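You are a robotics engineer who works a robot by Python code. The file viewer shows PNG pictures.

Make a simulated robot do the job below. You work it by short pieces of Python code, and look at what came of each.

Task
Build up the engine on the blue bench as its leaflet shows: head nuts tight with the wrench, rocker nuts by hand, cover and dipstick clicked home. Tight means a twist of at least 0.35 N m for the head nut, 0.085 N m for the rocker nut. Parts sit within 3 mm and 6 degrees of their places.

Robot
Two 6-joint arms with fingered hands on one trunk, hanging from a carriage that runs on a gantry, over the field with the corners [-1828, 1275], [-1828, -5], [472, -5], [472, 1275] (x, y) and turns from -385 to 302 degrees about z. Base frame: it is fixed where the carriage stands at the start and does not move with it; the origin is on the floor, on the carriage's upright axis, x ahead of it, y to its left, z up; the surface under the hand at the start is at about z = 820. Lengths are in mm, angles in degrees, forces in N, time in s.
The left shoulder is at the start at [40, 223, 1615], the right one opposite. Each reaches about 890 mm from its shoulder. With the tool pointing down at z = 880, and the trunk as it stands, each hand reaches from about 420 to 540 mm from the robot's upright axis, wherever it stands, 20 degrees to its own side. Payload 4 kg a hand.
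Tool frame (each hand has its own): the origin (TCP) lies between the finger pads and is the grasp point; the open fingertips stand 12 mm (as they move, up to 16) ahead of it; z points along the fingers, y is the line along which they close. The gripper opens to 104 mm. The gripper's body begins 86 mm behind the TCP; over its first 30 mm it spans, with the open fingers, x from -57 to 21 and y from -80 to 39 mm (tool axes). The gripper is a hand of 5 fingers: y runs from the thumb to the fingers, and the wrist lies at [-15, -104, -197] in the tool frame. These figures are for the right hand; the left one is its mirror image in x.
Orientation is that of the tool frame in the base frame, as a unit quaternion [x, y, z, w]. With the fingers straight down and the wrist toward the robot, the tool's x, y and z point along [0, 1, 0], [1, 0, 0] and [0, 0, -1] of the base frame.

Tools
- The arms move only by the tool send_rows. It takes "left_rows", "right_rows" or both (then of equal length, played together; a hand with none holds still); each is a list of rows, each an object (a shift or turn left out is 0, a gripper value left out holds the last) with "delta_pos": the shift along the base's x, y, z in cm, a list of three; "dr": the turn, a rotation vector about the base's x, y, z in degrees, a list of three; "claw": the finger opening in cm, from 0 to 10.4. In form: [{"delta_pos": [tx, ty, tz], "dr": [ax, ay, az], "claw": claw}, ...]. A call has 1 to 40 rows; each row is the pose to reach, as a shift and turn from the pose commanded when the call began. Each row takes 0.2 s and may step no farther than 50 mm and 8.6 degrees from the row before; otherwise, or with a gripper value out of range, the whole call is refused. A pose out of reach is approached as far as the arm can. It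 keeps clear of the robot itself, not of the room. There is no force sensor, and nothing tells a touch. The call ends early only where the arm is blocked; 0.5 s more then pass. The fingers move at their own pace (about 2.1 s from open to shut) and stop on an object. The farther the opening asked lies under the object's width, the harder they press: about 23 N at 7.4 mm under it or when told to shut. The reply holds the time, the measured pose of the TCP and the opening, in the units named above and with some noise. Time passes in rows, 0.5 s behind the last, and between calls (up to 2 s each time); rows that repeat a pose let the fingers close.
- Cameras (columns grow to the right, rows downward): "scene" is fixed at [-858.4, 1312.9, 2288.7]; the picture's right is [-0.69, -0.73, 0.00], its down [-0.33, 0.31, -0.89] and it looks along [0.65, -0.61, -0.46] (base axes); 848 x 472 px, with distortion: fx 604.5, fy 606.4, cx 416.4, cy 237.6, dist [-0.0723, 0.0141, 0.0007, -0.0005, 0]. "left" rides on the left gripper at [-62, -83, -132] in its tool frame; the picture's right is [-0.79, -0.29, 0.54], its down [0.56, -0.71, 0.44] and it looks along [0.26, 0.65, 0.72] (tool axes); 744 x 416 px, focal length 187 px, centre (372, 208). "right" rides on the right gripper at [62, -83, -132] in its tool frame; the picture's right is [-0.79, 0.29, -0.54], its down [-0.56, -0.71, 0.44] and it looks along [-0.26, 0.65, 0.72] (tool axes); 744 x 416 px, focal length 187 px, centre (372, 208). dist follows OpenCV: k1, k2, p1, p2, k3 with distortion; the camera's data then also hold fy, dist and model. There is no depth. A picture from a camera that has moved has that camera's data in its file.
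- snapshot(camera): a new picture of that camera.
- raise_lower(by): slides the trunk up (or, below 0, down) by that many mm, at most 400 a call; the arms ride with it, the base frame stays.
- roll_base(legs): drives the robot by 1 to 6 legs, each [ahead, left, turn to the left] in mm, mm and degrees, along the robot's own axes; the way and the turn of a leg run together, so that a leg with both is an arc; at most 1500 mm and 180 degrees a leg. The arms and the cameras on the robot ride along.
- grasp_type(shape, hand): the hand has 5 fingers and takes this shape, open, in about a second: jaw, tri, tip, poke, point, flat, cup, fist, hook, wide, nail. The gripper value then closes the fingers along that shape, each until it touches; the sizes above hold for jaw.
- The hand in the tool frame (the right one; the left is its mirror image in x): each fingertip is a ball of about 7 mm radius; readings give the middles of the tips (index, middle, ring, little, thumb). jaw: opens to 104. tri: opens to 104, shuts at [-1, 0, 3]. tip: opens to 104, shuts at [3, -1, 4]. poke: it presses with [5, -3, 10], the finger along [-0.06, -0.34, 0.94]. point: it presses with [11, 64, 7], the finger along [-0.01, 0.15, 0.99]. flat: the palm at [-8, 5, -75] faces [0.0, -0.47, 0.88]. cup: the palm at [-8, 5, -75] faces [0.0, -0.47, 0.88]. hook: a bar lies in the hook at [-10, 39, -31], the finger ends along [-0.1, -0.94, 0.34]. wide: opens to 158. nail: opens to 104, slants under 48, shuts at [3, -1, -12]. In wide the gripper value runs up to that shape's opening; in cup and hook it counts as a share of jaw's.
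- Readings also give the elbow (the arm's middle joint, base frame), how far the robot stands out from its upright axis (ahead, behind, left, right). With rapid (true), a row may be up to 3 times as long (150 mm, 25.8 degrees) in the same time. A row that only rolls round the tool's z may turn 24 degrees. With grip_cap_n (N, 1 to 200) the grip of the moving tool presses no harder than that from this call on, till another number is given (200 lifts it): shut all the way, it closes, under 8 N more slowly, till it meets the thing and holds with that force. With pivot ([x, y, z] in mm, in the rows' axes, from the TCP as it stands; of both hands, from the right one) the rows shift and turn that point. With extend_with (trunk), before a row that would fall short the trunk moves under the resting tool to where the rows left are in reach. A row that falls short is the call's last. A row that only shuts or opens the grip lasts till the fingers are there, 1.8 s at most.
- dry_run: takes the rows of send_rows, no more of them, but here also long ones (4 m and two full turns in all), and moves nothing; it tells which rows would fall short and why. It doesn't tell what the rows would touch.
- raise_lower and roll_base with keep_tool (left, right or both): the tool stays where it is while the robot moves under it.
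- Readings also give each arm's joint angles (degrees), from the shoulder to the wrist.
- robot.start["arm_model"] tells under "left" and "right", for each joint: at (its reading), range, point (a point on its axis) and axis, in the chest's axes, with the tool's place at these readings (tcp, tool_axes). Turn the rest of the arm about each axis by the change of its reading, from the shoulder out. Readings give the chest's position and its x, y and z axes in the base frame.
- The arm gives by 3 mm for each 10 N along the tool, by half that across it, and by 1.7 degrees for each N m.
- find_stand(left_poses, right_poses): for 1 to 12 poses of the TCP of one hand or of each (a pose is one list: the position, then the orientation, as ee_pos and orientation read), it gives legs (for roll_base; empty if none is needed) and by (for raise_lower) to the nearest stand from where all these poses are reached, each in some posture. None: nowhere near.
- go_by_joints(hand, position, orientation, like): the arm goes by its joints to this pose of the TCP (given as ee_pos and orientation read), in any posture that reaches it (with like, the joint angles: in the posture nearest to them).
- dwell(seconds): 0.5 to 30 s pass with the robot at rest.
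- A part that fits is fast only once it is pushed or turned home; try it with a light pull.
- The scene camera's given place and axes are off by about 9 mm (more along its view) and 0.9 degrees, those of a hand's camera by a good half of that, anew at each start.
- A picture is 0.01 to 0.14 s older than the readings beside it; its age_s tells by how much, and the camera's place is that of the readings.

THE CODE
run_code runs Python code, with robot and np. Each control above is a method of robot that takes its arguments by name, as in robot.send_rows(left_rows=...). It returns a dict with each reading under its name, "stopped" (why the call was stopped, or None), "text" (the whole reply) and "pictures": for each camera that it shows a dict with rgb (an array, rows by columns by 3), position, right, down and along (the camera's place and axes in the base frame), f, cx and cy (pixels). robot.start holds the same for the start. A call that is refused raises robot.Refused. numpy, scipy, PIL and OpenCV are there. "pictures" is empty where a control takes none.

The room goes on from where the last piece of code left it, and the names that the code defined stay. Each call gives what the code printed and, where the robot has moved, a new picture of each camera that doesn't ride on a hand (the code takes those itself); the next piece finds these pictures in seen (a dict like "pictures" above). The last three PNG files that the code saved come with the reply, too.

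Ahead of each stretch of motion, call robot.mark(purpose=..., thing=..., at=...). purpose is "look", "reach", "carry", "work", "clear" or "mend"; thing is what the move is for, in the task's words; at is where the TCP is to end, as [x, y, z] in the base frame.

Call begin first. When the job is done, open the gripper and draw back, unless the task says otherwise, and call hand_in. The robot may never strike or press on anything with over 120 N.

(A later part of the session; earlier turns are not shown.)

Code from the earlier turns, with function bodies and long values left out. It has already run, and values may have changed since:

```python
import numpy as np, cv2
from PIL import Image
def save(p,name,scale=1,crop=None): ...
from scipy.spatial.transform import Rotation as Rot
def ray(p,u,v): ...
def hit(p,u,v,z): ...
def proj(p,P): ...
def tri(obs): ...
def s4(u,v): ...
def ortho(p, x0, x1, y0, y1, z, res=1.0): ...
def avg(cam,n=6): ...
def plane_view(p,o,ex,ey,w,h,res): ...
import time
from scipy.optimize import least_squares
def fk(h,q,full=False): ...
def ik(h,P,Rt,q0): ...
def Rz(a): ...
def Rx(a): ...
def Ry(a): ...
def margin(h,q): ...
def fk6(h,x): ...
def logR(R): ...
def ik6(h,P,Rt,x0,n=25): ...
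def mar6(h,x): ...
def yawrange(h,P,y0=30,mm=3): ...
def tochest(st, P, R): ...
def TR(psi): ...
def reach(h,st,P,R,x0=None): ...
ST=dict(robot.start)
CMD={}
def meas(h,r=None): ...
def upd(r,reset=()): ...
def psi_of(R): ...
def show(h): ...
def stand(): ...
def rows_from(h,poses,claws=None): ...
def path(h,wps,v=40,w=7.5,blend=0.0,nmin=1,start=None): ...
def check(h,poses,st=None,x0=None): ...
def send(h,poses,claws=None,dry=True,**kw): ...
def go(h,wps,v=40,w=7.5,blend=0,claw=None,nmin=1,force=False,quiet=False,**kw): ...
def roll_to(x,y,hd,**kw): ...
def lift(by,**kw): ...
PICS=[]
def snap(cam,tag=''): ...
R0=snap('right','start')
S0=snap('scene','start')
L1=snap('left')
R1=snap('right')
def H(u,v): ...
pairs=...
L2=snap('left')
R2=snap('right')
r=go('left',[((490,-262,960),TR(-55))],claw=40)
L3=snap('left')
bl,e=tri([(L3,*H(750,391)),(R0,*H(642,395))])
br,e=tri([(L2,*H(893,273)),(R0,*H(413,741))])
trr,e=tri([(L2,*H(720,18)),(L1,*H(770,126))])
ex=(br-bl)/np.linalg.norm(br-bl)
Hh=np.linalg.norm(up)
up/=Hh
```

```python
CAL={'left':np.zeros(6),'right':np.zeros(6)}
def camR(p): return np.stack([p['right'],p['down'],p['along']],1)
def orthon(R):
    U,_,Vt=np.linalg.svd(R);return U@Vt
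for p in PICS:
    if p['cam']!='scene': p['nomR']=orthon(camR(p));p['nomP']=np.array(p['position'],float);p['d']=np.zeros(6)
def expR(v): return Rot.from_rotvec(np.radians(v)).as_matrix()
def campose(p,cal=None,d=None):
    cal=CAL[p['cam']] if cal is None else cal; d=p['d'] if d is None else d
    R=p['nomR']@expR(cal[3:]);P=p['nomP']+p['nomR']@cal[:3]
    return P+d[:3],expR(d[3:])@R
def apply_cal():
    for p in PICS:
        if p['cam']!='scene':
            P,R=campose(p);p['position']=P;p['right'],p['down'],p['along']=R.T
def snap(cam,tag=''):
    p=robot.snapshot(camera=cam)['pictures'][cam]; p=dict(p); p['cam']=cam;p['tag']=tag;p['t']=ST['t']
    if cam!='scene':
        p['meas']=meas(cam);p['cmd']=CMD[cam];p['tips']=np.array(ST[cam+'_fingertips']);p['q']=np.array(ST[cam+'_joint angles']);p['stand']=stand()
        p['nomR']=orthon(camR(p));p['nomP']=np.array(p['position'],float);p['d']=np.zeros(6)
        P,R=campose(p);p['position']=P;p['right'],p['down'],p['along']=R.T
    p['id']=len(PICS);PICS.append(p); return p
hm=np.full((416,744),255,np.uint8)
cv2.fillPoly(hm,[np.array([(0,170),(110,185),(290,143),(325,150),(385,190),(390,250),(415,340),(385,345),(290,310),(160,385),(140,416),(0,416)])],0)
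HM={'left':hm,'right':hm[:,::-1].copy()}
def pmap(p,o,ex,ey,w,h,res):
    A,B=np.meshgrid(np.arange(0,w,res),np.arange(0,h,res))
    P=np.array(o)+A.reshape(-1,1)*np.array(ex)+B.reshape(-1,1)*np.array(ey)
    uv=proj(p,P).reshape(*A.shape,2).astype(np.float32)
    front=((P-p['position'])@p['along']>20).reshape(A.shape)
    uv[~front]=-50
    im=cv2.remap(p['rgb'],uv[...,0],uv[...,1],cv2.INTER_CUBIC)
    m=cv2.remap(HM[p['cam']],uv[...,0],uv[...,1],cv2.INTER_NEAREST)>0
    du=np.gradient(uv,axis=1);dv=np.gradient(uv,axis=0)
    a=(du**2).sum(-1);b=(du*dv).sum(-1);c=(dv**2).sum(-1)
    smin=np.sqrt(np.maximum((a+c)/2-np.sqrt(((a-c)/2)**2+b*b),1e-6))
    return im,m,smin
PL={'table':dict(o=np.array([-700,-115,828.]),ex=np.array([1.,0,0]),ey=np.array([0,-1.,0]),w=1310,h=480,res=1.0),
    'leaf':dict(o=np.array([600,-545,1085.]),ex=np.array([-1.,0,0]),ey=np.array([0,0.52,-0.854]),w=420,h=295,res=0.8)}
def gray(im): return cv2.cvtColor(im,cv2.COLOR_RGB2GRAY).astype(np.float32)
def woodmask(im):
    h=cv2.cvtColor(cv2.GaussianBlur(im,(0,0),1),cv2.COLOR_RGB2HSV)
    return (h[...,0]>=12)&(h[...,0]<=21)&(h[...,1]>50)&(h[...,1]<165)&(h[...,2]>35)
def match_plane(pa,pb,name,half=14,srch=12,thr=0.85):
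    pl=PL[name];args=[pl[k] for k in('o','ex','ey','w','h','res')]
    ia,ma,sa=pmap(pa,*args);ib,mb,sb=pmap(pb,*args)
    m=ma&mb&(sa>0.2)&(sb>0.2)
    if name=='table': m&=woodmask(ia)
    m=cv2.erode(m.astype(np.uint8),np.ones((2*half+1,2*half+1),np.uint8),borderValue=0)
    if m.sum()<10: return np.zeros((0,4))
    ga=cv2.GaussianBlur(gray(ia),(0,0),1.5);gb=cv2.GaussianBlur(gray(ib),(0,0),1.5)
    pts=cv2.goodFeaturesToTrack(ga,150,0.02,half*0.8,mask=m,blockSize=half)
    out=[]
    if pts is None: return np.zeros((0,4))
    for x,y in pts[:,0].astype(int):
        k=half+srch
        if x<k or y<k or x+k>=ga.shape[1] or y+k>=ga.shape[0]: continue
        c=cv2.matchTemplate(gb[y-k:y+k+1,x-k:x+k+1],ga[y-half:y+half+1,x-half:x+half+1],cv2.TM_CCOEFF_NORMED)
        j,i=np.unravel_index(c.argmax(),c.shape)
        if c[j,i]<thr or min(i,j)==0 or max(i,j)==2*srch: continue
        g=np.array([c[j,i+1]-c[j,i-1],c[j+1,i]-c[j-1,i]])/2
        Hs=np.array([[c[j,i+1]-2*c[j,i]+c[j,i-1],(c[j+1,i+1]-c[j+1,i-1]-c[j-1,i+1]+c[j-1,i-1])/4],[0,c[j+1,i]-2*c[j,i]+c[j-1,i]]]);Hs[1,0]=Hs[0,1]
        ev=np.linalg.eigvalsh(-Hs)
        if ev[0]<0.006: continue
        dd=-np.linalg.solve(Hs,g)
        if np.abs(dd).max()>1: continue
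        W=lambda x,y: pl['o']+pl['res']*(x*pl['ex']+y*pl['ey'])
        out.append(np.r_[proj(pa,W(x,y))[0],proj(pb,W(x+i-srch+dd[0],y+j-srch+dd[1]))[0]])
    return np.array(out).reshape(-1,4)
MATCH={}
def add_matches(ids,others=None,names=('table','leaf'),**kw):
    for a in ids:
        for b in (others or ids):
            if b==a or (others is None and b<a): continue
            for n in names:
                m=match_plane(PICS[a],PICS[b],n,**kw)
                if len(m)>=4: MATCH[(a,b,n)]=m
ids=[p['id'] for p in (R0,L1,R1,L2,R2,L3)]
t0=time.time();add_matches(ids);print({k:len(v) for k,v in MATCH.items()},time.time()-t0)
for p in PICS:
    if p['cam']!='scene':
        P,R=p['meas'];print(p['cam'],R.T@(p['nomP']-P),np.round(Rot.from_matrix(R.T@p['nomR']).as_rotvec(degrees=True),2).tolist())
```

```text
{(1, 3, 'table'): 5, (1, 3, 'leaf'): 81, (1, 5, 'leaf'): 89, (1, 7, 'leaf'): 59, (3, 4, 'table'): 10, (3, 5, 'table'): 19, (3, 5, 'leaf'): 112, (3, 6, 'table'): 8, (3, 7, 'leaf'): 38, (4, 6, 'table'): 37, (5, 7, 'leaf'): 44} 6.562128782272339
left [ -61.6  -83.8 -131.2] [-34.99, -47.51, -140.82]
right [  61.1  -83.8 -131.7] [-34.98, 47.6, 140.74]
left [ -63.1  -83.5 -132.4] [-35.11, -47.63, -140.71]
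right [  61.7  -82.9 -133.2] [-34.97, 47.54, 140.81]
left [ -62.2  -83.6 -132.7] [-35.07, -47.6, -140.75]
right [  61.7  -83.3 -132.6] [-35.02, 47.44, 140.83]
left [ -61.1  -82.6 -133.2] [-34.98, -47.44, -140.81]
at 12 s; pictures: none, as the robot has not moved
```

```python
PLN=dict(zt=828.,leaf=np.array([-390.,0.,-0.61]))  # y = a + b*(x-400) + c*(z-830)
OBS={}   # name -> list of (picid,u,v)
LM={}    # name -> xyz
def cproj(P,R,X,f=186.9):
    c=(X-P)@R; return np.stack([372+f*c[...,0]/c[...,2],208+f*c[...,1]/c[...,2]],-1)
def cray(R,uv,f=186.9):
    return np.stack([(uv[...,0]-372)/f,(uv[...,1]-208)/f,np.ones(uv.shape[:-1])],-1)@R.T
def BA(sig_t=0.5,sig_r=0.08,verbose=True,extra=None):
    ids=sorted({k[0] for k in MATCH}|{k[1] for k in MATCH}|{o[0] for v in OBS.values() for o in v})
    names=[n for n in OBS if len(OBS[n])>=2]
    def unpack(x):
        cal={'left':x[:6],'right':x[6:12]};zt=x[12];lf=x[13:16];ds=x[16:].reshape(-1,6)
        cams={i:campose(PICS[i],cal[PICS[i]['cam']],ds[k]) for k,i in enumerate(ids)}
        return cal,zt,lf,ds,cams
    def f(x,det=False):
        cal,zt,lf,ds,cams=unpack(x);r=[];info={}
        for (a,b,n),m in MATCH.items():
            if n=='table': N=np.array([0,0,1.]);D=zt
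            else: N=np.array([-lf[1],1,-lf[2]]);D=lf[0]-lf[1]*400-lf[2]*830
            Pa,Ra=cams[a];Pb,Rb=cams[b]
            da=cray(Ra,m[:,:2]);db=cray(Rb,m[:,2:])
            Xa=Pa+da*((D-N@Pa)/(da@N))[:,None];Xb=Pb+db*((D-N@Pb)/(db@N))[:,None]
            e=(Xa-Xb)/(np.hypot(np.linalg.norm(Xa-Pa,axis=1),np.linalg.norm(Xb-Pb,axis=1))/186.9)[:,None]
            e=e/0.2; s=np.linalg.norm(e,axis=1); wgt=np.sqrt(np.log1p((s/1.5)**2)*2.25)/np.maximum(s,1e-9)
            r.append((e*wgt[:,None]).ravel()*min(1,np.sqrt(30/len(m))));info[(a,b,n)]=round(float(np.median(s)*0.2),2)
        for n in names:
            A=np.zeros((3,3));bb=np.zeros(3)
            for i,u,v in OBS[n]:
                P,R=cams[i];d=cray(R,np.array([u,v]));d/=np.linalg.norm(d);M=np.eye(3)-np.outer(d,d)
                w_=1/np.sum((LM[n]-P)**2) if n in LM else 1;A+=M*w_;bb+=M@P*w_
            X=np.linalg.solve(A,bb)
            e=np.array([cproj(*cams[i],X)-[u,v] for i,u,v in OBS[n]])/0.35
            s=np.linalg.norm(e,axis=1); wgt=np.sqrt(np.log1p((s/2)**2)*4)/np.maximum(s,1e-9)
            r.append((e*wgt[:,None]).ravel());info[n]=(X,s*0.35)
        r.append(x[:12]/np.array([3,3,3,.4,.4,.4]*2))
        r.append((ds/np.array([sig_t]*3+[sig_r]*3)).ravel())
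        if extra: r.append(extra(cal,zt,cams,info))
        return (info if det else np.concatenate(r))
    x0=np.r_[CAL['left'],CAL['right'],PLN['zt'],PLN['leaf'],np.concatenate([PICS[i]['d'] for i in ids])]
    s=least_squares(f,x0,x_scale='jac',max_nfev=25)
    cal,zt,lf,ds,cams=unpack(s.x)
    CAL.update({k:v.copy() for k,v in cal.items()});PLN.update(zt=zt,leaf=lf)
    for k,i in enumerate(ids): PICS[i]['d']=ds[k].copy()
    apply_cal();info=f(s.x,True)
    for n in names: LM[n]=info[n][0]
    sd=np.sqrt(np.diag(np.linalg.inv(s.jac.T@s.jac)))
    with np.printoptions(precision=2):
        print('L',CAL['left'],sd[:6]);print('R',CAL['right'],sd[6:12]);print('zt',zt,sd[12],'leaf',lf)
        if verbose:
            for k,i in enumerate(ids): print(i,ds[k])
            print({k:v for k,v in info.items() if isinstance(k,tuple)})
            for n in names: print(n,info[n][0],info[n][1])
BA()
```

```text
L [ 4.78  0.88  0.83 -0.37  0.03 -0.23] [1.59 1.29 1.68 0.12 0.13 0.13]
R [ 1.21 -0.56 -3.73 -0.25  0.33 -0.19] [1.77 1.68 1.87 0.16 0.17 0.13]
zt 818.0783551990096 2.5168962079742636 leaf [-398.16   -0.01   -0.59]
1 [-0.05  0.    0.12 -0.    0.03 -0.02]
3 [ 0.47  0.13 -0.2   0.02 -0.01  0.03]
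4 [-0.09 -0.22 -0.28  0.01  0.06 -0.06]
5 [-0.42  0.06  0.13  0.02  0.02 -0.03]
6 [ 0.1   0.21  0.26 -0.03 -0.04  0.08]
7 [ 0.   -0.18 -0.04 -0.01 -0.02  0.02]
{(1, 3, 'table'): 0.42, (1, 3, 'leaf'): 0.04, (1, 5, 'leaf'): 0.04, (1, 7, 'leaf'): 0.08, (3, 4, 'table'): 0.14, (3, 5, 'table'): 0.17, (3, 5, 'leaf'): 0.04, (3, 6, 'table'): 0.1, (3, 7, 'leaf'): 0.07, (4, 6, 'table'): 0.08, (5, 7, 'leaf'): 0.05}
at 12 s; pictures: none, as the robot has not moved
```

```python
def patch(p,c,half=20,res=0.1):
    return ortho(p,c[0]-half,c[0]+half,c[1]-half,c[1]+half,c[2],res)
def grid(im,c,half,res,step=5):
    im=im.copy();n=im.shape[0]
    for x in np.arange(np.ceil((c[0]-half)/step)*step,c[0]+half,step):
        u=int(round((x-c[0]+half)/res));cv2.line(im,(u,0),(u,8),(255,255,0),1);cv2.line(im,(u,n-8),(u,n),(255,255,0),1)
        if x%(2*step)==0: cv2.putText(im,'%d'%x,(u-12,20),0,0.38,(255,255,0),1)
    for y in np.arange(np.ceil((c[1]-half)/step)*step,c[1]+half,step):
        v=int(round((c[1]+half-y)/res));cv2.line(im,(0,v),(8,v),(255,255,0),1);cv2.line(im,(n-8,v),(n,v),(255,255,0),1)
        if y%(2*step)==0: cv2.putText(im,'%d'%y,(10,v+4),0,0.38,(255,255,0),1)
    return im
def gam(im,g): return (255*(im/255.)**g).astype(np.uint8) if g!=1 else im
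def patches(ps,cs,half=18,res=0.1,name='a.png',rad=None,g=0.8,step=5):
    rows=[]
    for c in cs:
        row=[]
        for p in ps:
            im=grid(gam(patch(p,c,half,res),g),c,half,res,step);n=im.shape[0]//2
            cv2.drawMarker(im,(n,n),(255,0,0),cv2.MARKER_CROSS,10,1)
            for r_ in (rad or []): cv2.circle(im,(n,n),int(round(r_/res)),(0,255,0),1)
            row.append(im)
        rows.append(np.hstack(row))
    Image.fromarray(np.vstack(rows)).save(name)
for k,(a,b) in pairs.items():
    X,e=tri([(R0,*H(*a)),(L1,*H(*b))]); print(k,X,np.array(e))
s1,e=tri([(R0,*H(507,396)),(L3,*H(855,544)),(L2,*H(748,511))]);print(s1,e)
s2,e=tri([(R0,*H(557,359)),(L3,*H(756,514))]);print(s2,e)
patches([R0,L1,L2,L3],[s1,s2],rad=[6])
save(L3,'b.png',8,(330,200,500,360))
```

```text
sleeve1 [ 472.4 -260.6  839.5] [1. 1.]
nutA [ 488.7 -179.4  832.8] [1.6 1.6]
nutB [ 513.4 -239.6  833.4] [2. 2.]
nutC [ 345.2 -307.7  832.3] [0.1 0.1]
blk1 [ 422.5 -279.1  834.3] [0.8 0.8]
blk2 [ 284.6 -201.6  835.9] [1.2 1.2]
hole [ 286.3 -166.2  844.4] [0.1 0.1]
bolt1 [ 208.8 -178.7  826.8] [0.1 0.1]
bolt2 [ 209.4 -320.6  827.2] [0.8 0.8]
tap1 [ 214.9 -138.7  836.1] [0.2 0.2]
tap2 [ 208.9 -350.7  822.2] [0.1 0.1]
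corner [ 609.1 -114.1  814.3] [1.8 1.8]
trayc [ 589.  -143.4  820.5] [4.4 4.4]
leafbr [ 183.8 -393.9  816.4] [0.1 0.1]
rod1 [ 397.  -165.4  892.5] [0.1 0.1]
rod2 [ 340.9 -166.   893.7] [0.1 0.1]
studbase [ 164.  -276.4  930.4] [1.2 1.2]
[ 473.6 -261.5  841.1] [0.9007973020642737, 0.6662313565126207, 0.3849541894126219]
[ 550.8 -272.3  845.6] [0.1175609175322216, 0.11756091753197008]
at 12 s; pictures: a.png, b.png
```

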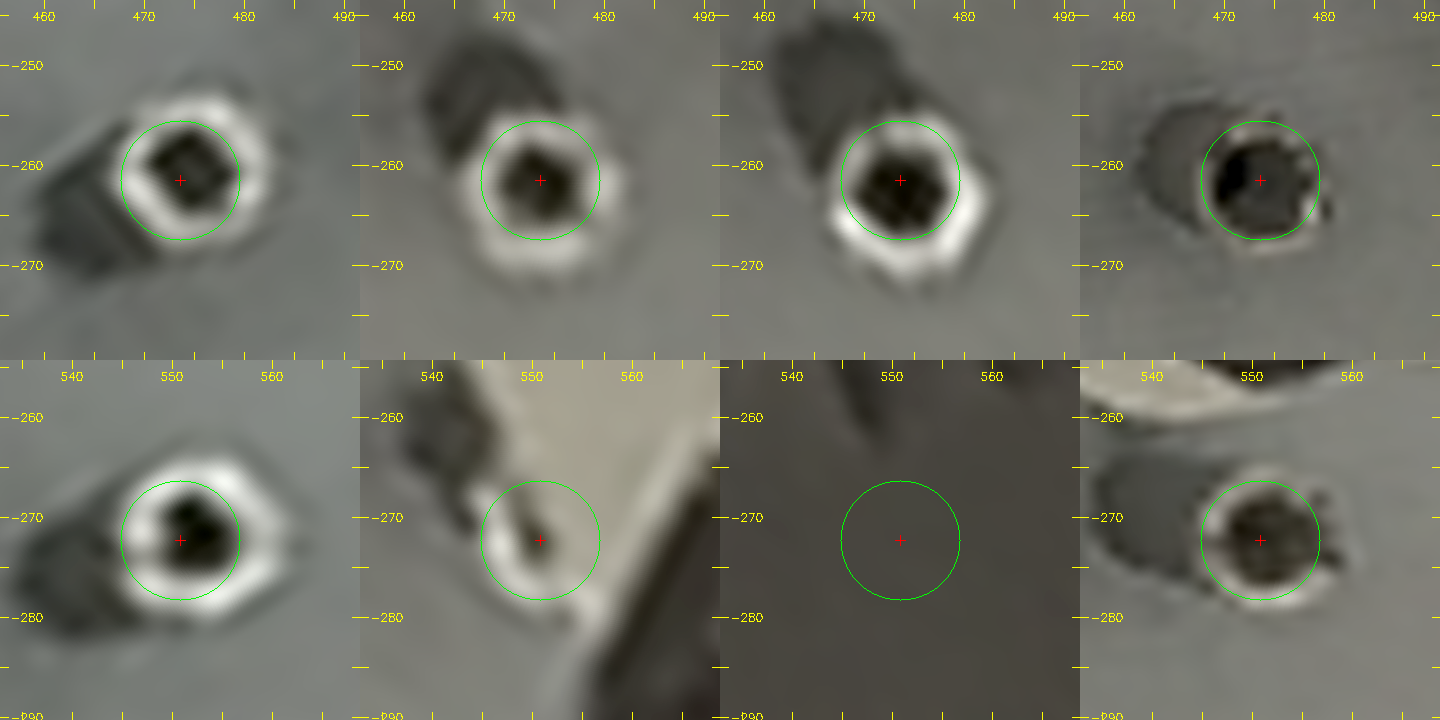

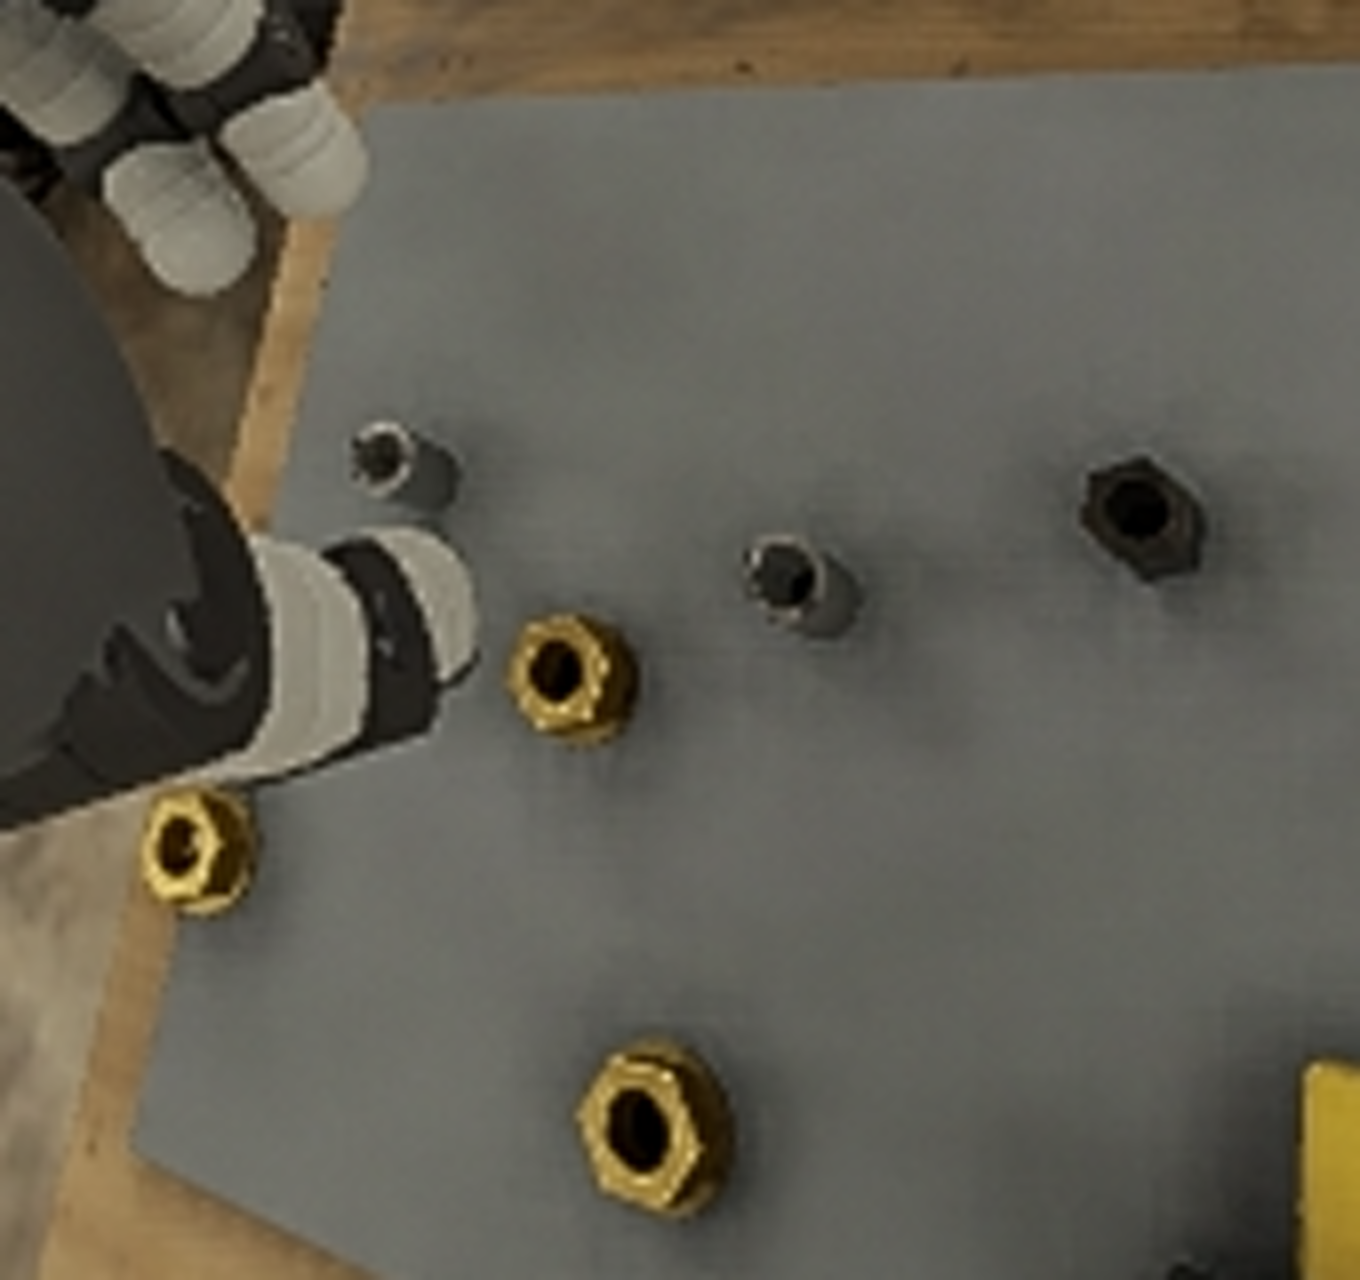

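```python
def mount(cam):
    ps=[p for p in PICS if p['cam']!='scene']
    T=[];V=[]
    for p in ps:
        P,R=p['meas'];t=R.T@(p['nomP']-P);v=Rot.from_matrix(R.T@p['nomR']).as_rotvec(degrees=True)
        if p['cam']!=cam: t=t*[-1,1,1];v=v*[1,-1,-1]
        T.append(t);V.append(v)
    return np.median(T,0),expR(np.mean(V,0))
MNT={c:mount(c) for c in('left','right')};print(MNT)
def toolcam(p):
    """the picture with its camera given in the tool frame"""
    t,R=MNT[p['cam']];c=CAL[p['cam']];q=dict(p);q['position']=t+R@c[:3];q['right'],q['down'],q['along']=(R@expR(c[3:])).T;return q
def toolpose(p):
    q=toolcam(p);R=camR(p)@camR(q).T;return p['position']-R@q['position'],R
def zoom(p,c,half=40,s=10,g=0.8,lines=(),pts=(),ticks=True):
    u0=int(round(c[0]))-half;v0=int(round(c[1]))-half
    M=np.array([[s,0,-(u0-0.5)*s-0.5],[0,s,-(v0-0.5)*s-0.5]],float)
    im=gam(cv2.warpAffine(p['rgb'],M,(2*half*s,2*half*s),flags=cv2.INTER_CUBIC),g).copy()
    T=lambda uv: (np.atleast_2d(uv)@M[:,:2].T+M[:,2])
    for L in lines:
        col=(0,255,0)
        if isinstance(L,tuple): L,col=L
        cv2.polylines(im,[np.round(T(proj(p,L))*16).astype(np.int32)],False,col,1,cv2.LINE_AA,4)
    for X in pts:
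        u,v=T(proj(p,X))[0];cv2.drawMarker(im,(int(round(u)),int(round(v))),(255,0,0),cv2.MARKER_CROSS,9,1)
    if ticks:
        for u in range((u0//5+1)*5,u0+2*half,5):
            x=int(round(T([u,0])[0,0]));cv2.line(im,(x,0),(x,7),(255,255,0),1)
            if u%10==0: cv2.putText(im,str(u),(x-12,19),0,0.38,(255,255,0),1)
        for v in range((v0//5+1)*5,v0+2*half,5):
            y=int(round(T([0,v])[0,1]));cv2.line(im,(0,y),(7,y),(255,255,0),1)
            if v%10==0: cv2.putText(im,str(v),(9,y+4),0,0.38,(255,255,0),1)
    return im
def circ(c,r,n=(0,0,1)):
    n=np.array(n,float);n/=np.linalg.norm(n);a=np.cross(n,[1,0,0] if abs(n[0])<0.9 else [0,1,0]);a/=np.linalg.norm(a);b=np.cross(n,a)
    t=np.linspace(0,2*np.pi,49)[:,None];return np.array(c)+r*(np.cos(t)*a+np.sin(t)*b)
def balls(q,tips,r=7): return [circ(t,r,t-q['position']) for t in tips]
def out(ims,name='a.png',cols=None):
    cols=cols or len(ims)
    while len(ims)%cols: ims=list(ims)+[np.zeros_like(ims[0])]
    Image.fromarray(np.vstack([np.hstack(ims[i:i+cols]) for i in range(0,len(ims),cols)])).save(name)
q=toolcam(L3);q2=toolcam(L2)
out([zoom(q,(370,250),45,8,lines=balls(q,L3['tips'][[0,1,4]])),zoom(q2,(390,310),45,8,lines=balls(q2,L2['tips'][[0,1,4]]))])
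out([ortho(L1,50,210,-340,-170,930,0.2),ortho(L2,50,210,-340,-170,930,0.2)],'b.png')
```

```text
{'left': (array([ -61.7,  -83.5, -132.6]), array([[-0.8,  0.6,  0.3],
       [-0.3, -0.7,  0.6],
       [ 0.5,  0.4,  0.7]])), 'right': (array([  61.7,  -83.5, -132.6]), array([[-0.8, -0.6, -0.3],
       [ 0.3, -0.7,  0.6],
       [-0.5,  0.4,  0.7]]))}
at 12 s; pictures: a.png, b.png
```

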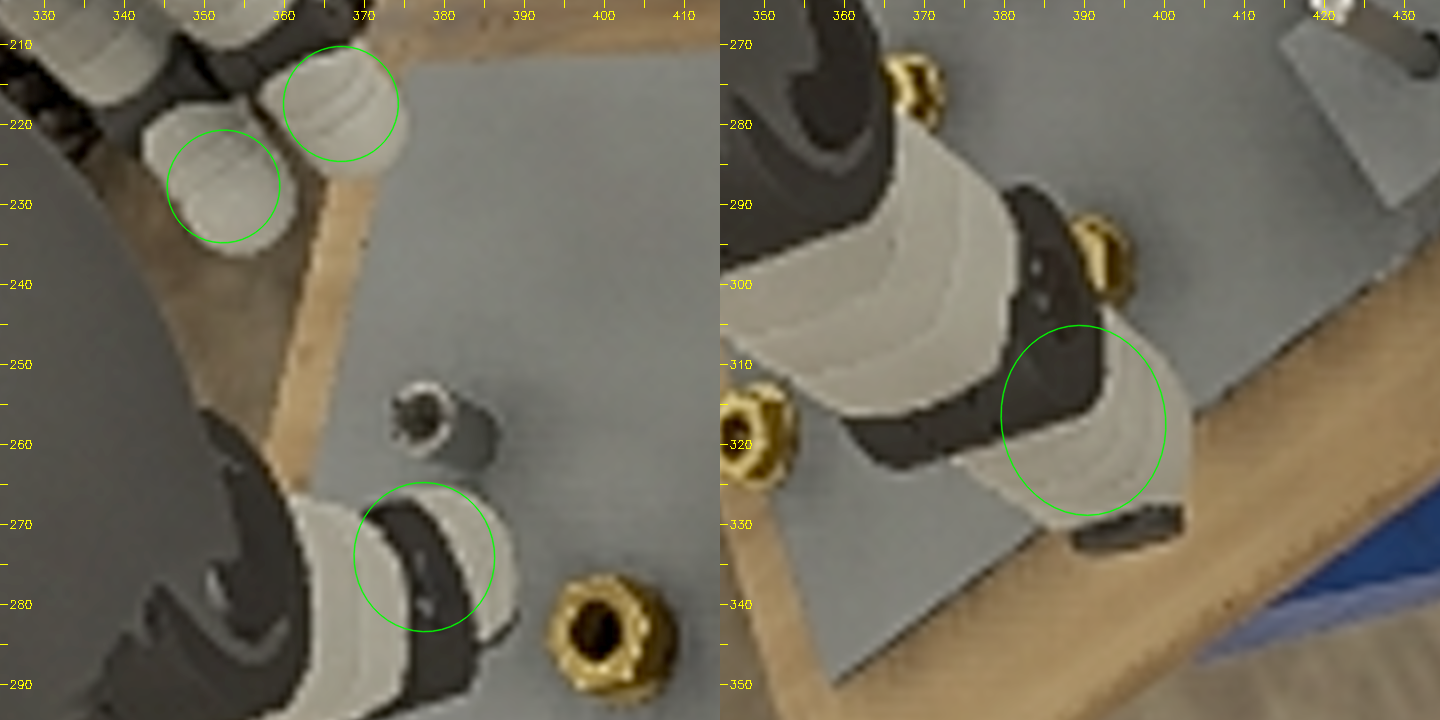

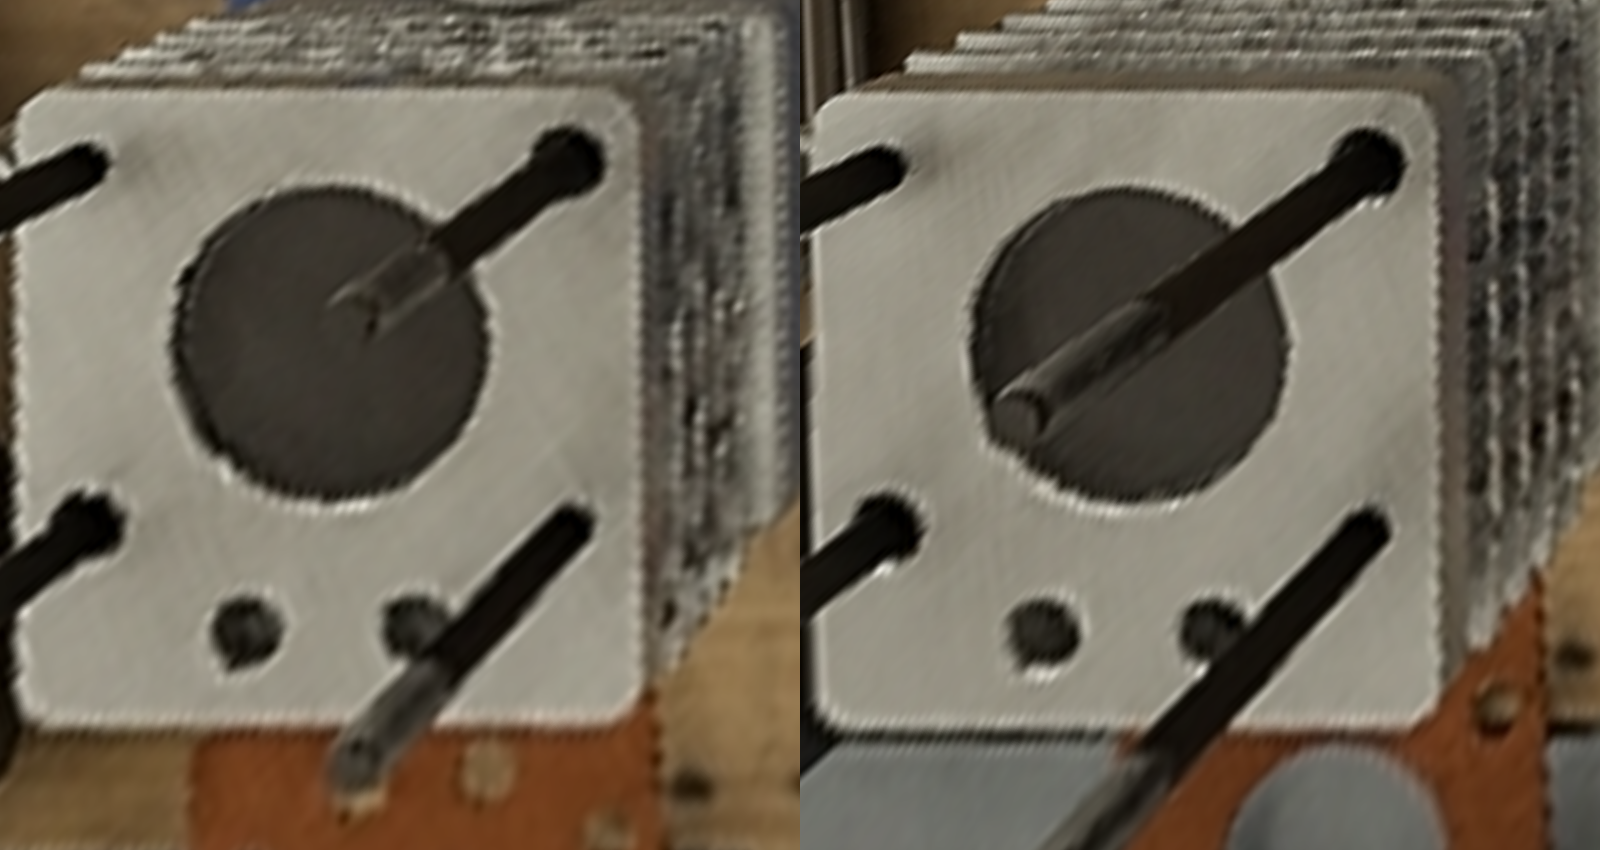

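```python
for ps in (-60,-80,-100,-120):
    print(ps,[round(reach('left',stand(),P,TR(ps))[0],1) for P in [(474,-262,841),(551,-272,841),(163.5,-203,1020),(163.5,-203,945),(67.5,-275,1020),(67.5,-275,945),(215,-139,835),(209,-351,830)]])
for ps in (-140,-160,-180):
    print(ps,[round(reach('left',stand(),P,TR(ps))[0],1) for P in [(474,-262,841),(551,-272,841),(163.5,-203,1020),(163.5,-203,945),(67.5,-275,1020),(67.5,-275,945),(215,-139,835),(209,-351,830)]])
robot.mark(purpose='reach',thing='dowel sleeve',at=[474,-262,842])
r=go('left',[((474,-262,872),TR(-95))],claw=32)
L4=snap('left');print(ST['left_fingertips'])
save(L4,'a.png',2)
patches([L3,L4],[(474,-262,843),(551,-272,843)],rad=[6.5],name='b.png')
```

```text
-60 [np.float64(18.7), np.float64(11.1), np.float64(-2.2), np.float64(4.5), np.float64(-16.0), np.float64(-4.6), np.float64(15.5), np.float64(9.9)]
-80 [np.float64(20.1), np.float64(11.1), np.float64(3.5), np.float64(8.3), np.float64(-11.5), np.float64(-0.6), np.float64(18.5), np.float64(13.3)]
-100 [np.float64(19.0), np.float64(-2.0), np.float64(11.6), np.float64(14.3), np.float64(-3.0), np.float64(3.2), np.float64(22.7), np.float64(16.3)]
-120 [np.float64(12.2), np.float64(-10.5), np.float64(21.1), np.float64(21.7), np.float64(4.9), np.float64(8.4), np.float64(28.8), np.float64(16.1)]
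-140 [np.float64(-3.9), np.float64(-17.5), np.float64(23.3), np.float64(28.3), np.float64(11.5), np.float64(13.8), np.float64(34.1), np.float64(10.9)]
-160 [np.float64(-11.6), np.float64(-23.0), np.float64(26.8), np.float64(32.3), np.float64(16.4), np.float64(17.7), np.float64(33.7), np.float64(-2.0)]
-180 [np.float64(-17.0), np.float64(-27.8), np.float64(18.0), np.float64(26.2), np.float64(15.7), np.float64(19.4), np.float64(31.0), np.float64(-7.2)]
left t 13.7 P [ 474.2 -263.5  872.3] err [ 0.2 -1.5  0.3] rerr [-0.1 -0.3  0.1] psi -94.9 tilt 0.4 gap 32.1 q [ -6.6  33.5  68.9  46.9 -29.6 -15.8]
[[-7.7, 22.7, 4.2], [9.8, 23.0, 3.5], [25.7, -6.9, -55.1], [41.3, -8.9, -62.6], [-0.2, -23.2, 3.6]]
at 14 s; pictures: scene, a.png, b.png
```

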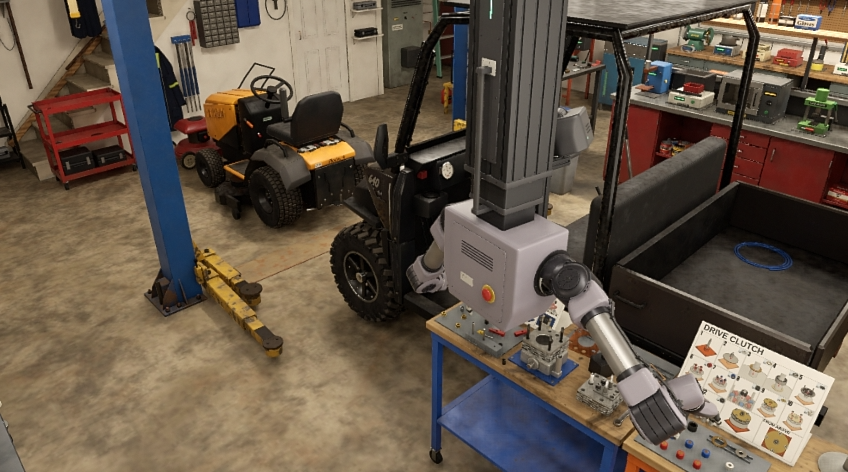

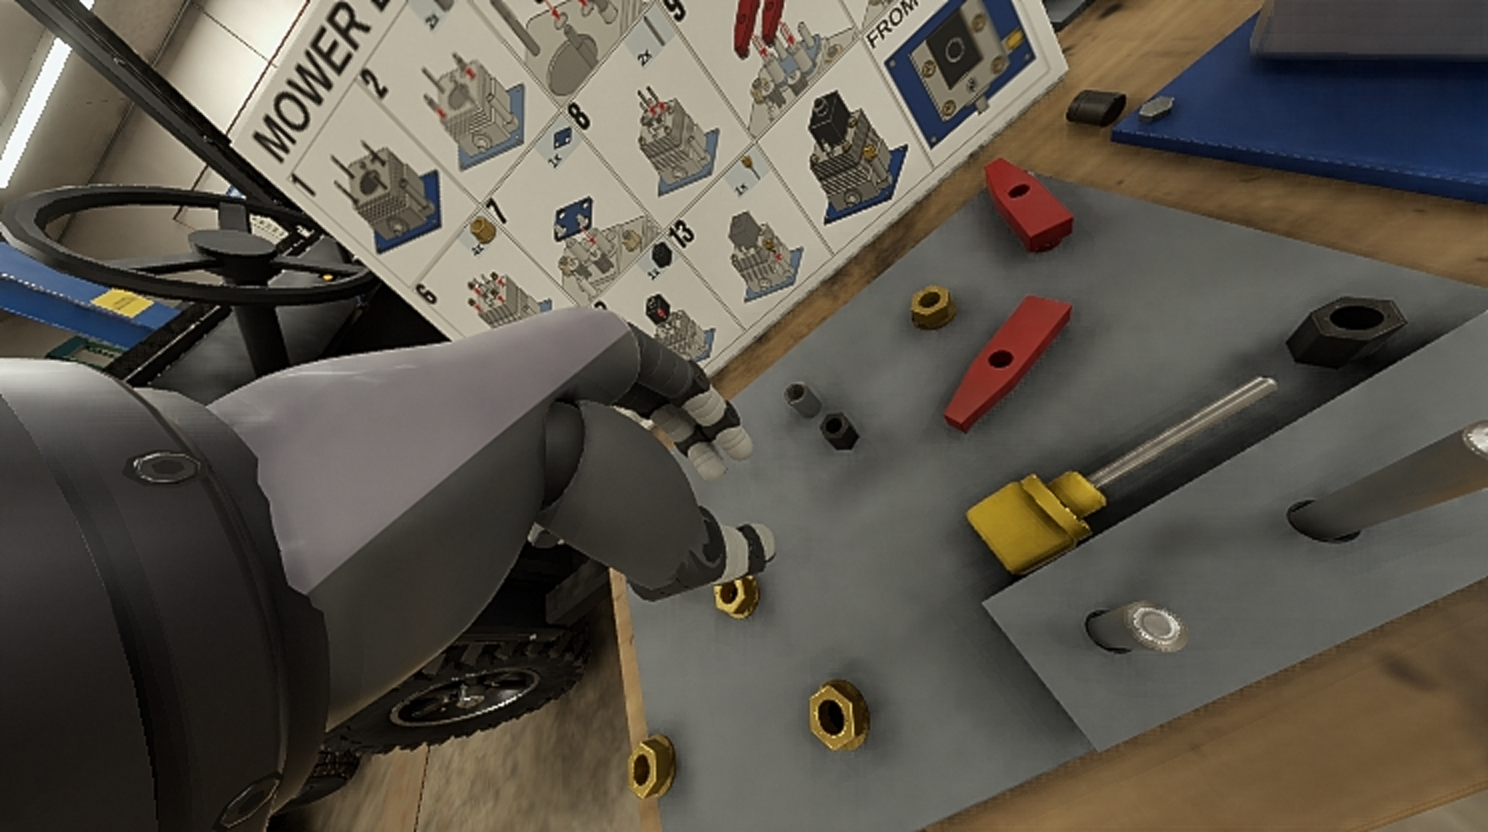

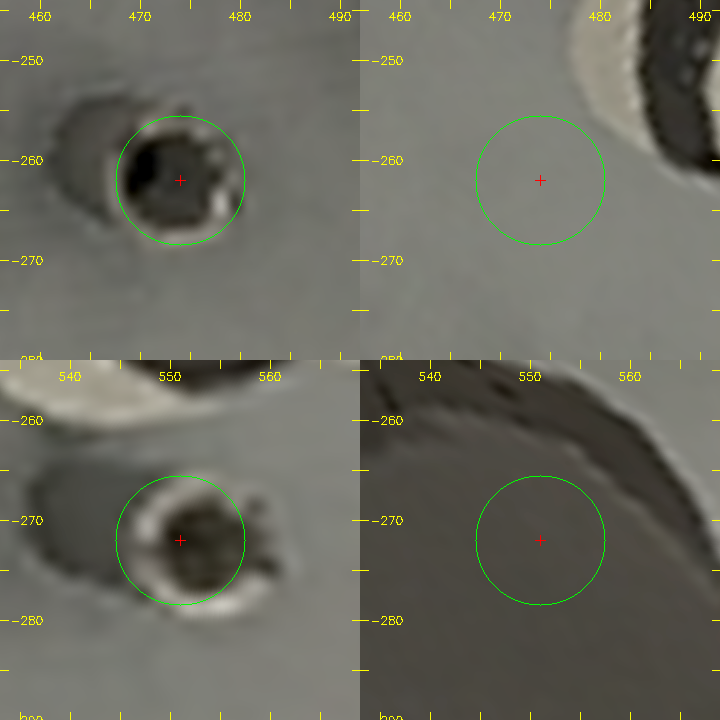

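```python
print(L4['age_s'],L4['position'],hit(L4,398,196,843),hit(L4,417,212,836))
print(r['text'])
out([ortho(L3,380,620,-370,-150,835,0.33),ortho(L4,380,620,-370,-150,835,0.33)],'a.png')
out([zoom(L4,(400,210),45,12)],'b.png')
S1=snap('scene');out([zoom(S0,(470,318),35,10),zoom(S1,(470,318),35,10)],'c.png')
```

```text
0.05 [ 415.8 -171.9 1001.2] [ 428.9 -307.8  843. ] [ 423.3 -280.8  836. ]
t: 13.7
left_ee_pos: [474.2, -263.5, 872.3]
left_orientation: [0.999, -0.043, 0.003, 0.001]
left_finger_gap: 32.1
left_shape: tri
left_fingertips: [[-7.7, 22.7, 4.2], [9.8, 23.0, 3.5], [25.7, -6.9, -55.1], [41.3, -8.9, -62.6], [-0.2, -23.2, 3.6]]
left_joint angles: [-6.6, 33.5, 0.0, 68.9, 46.9, -29.6, -15.8]
left_elbow: [401.1, 101.8, 1226.9]
right_ee_pos: [-488.3, -64.2, 1061.8]
right_orientation: [0.997, -0.077, 0.0, 0.0]
right_finger_gap: 103.5
right_shape: jaw
right_fingertips: [[11.4, 58.1, 2.4], [-10.2, 59.0, 4.9], [-31.0, 58.6, 0.2], [-54.9, 54.8, -18.5], [0.3, -59.0, 2.4]]
right_joint angles: [-46.5, 65.9, 0.0, 120.0, 10.9, -33.1, 56.7]
right_elbow: [-527.1, 327.3, 1397.5]
left joints allow a turn about the tool's z of: [50.0, -130.0]
trunk travel left (down, up): [-688.0, 112.0]
robot x, y, heading: [-6.1, 200.0, -98.8]
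stands out: [447.0, 113.0, 605.0, 616.0]
chest position: [-1.5, 202.7, 1515.0]
chest axes: [[-0.1539, -0.9881, 0.0001], [0.9881, -0.1539, 0.0001], [0.0, 0.0001, 1.0]]
at 14 s; pictures: a.png, b.png, c.png
```

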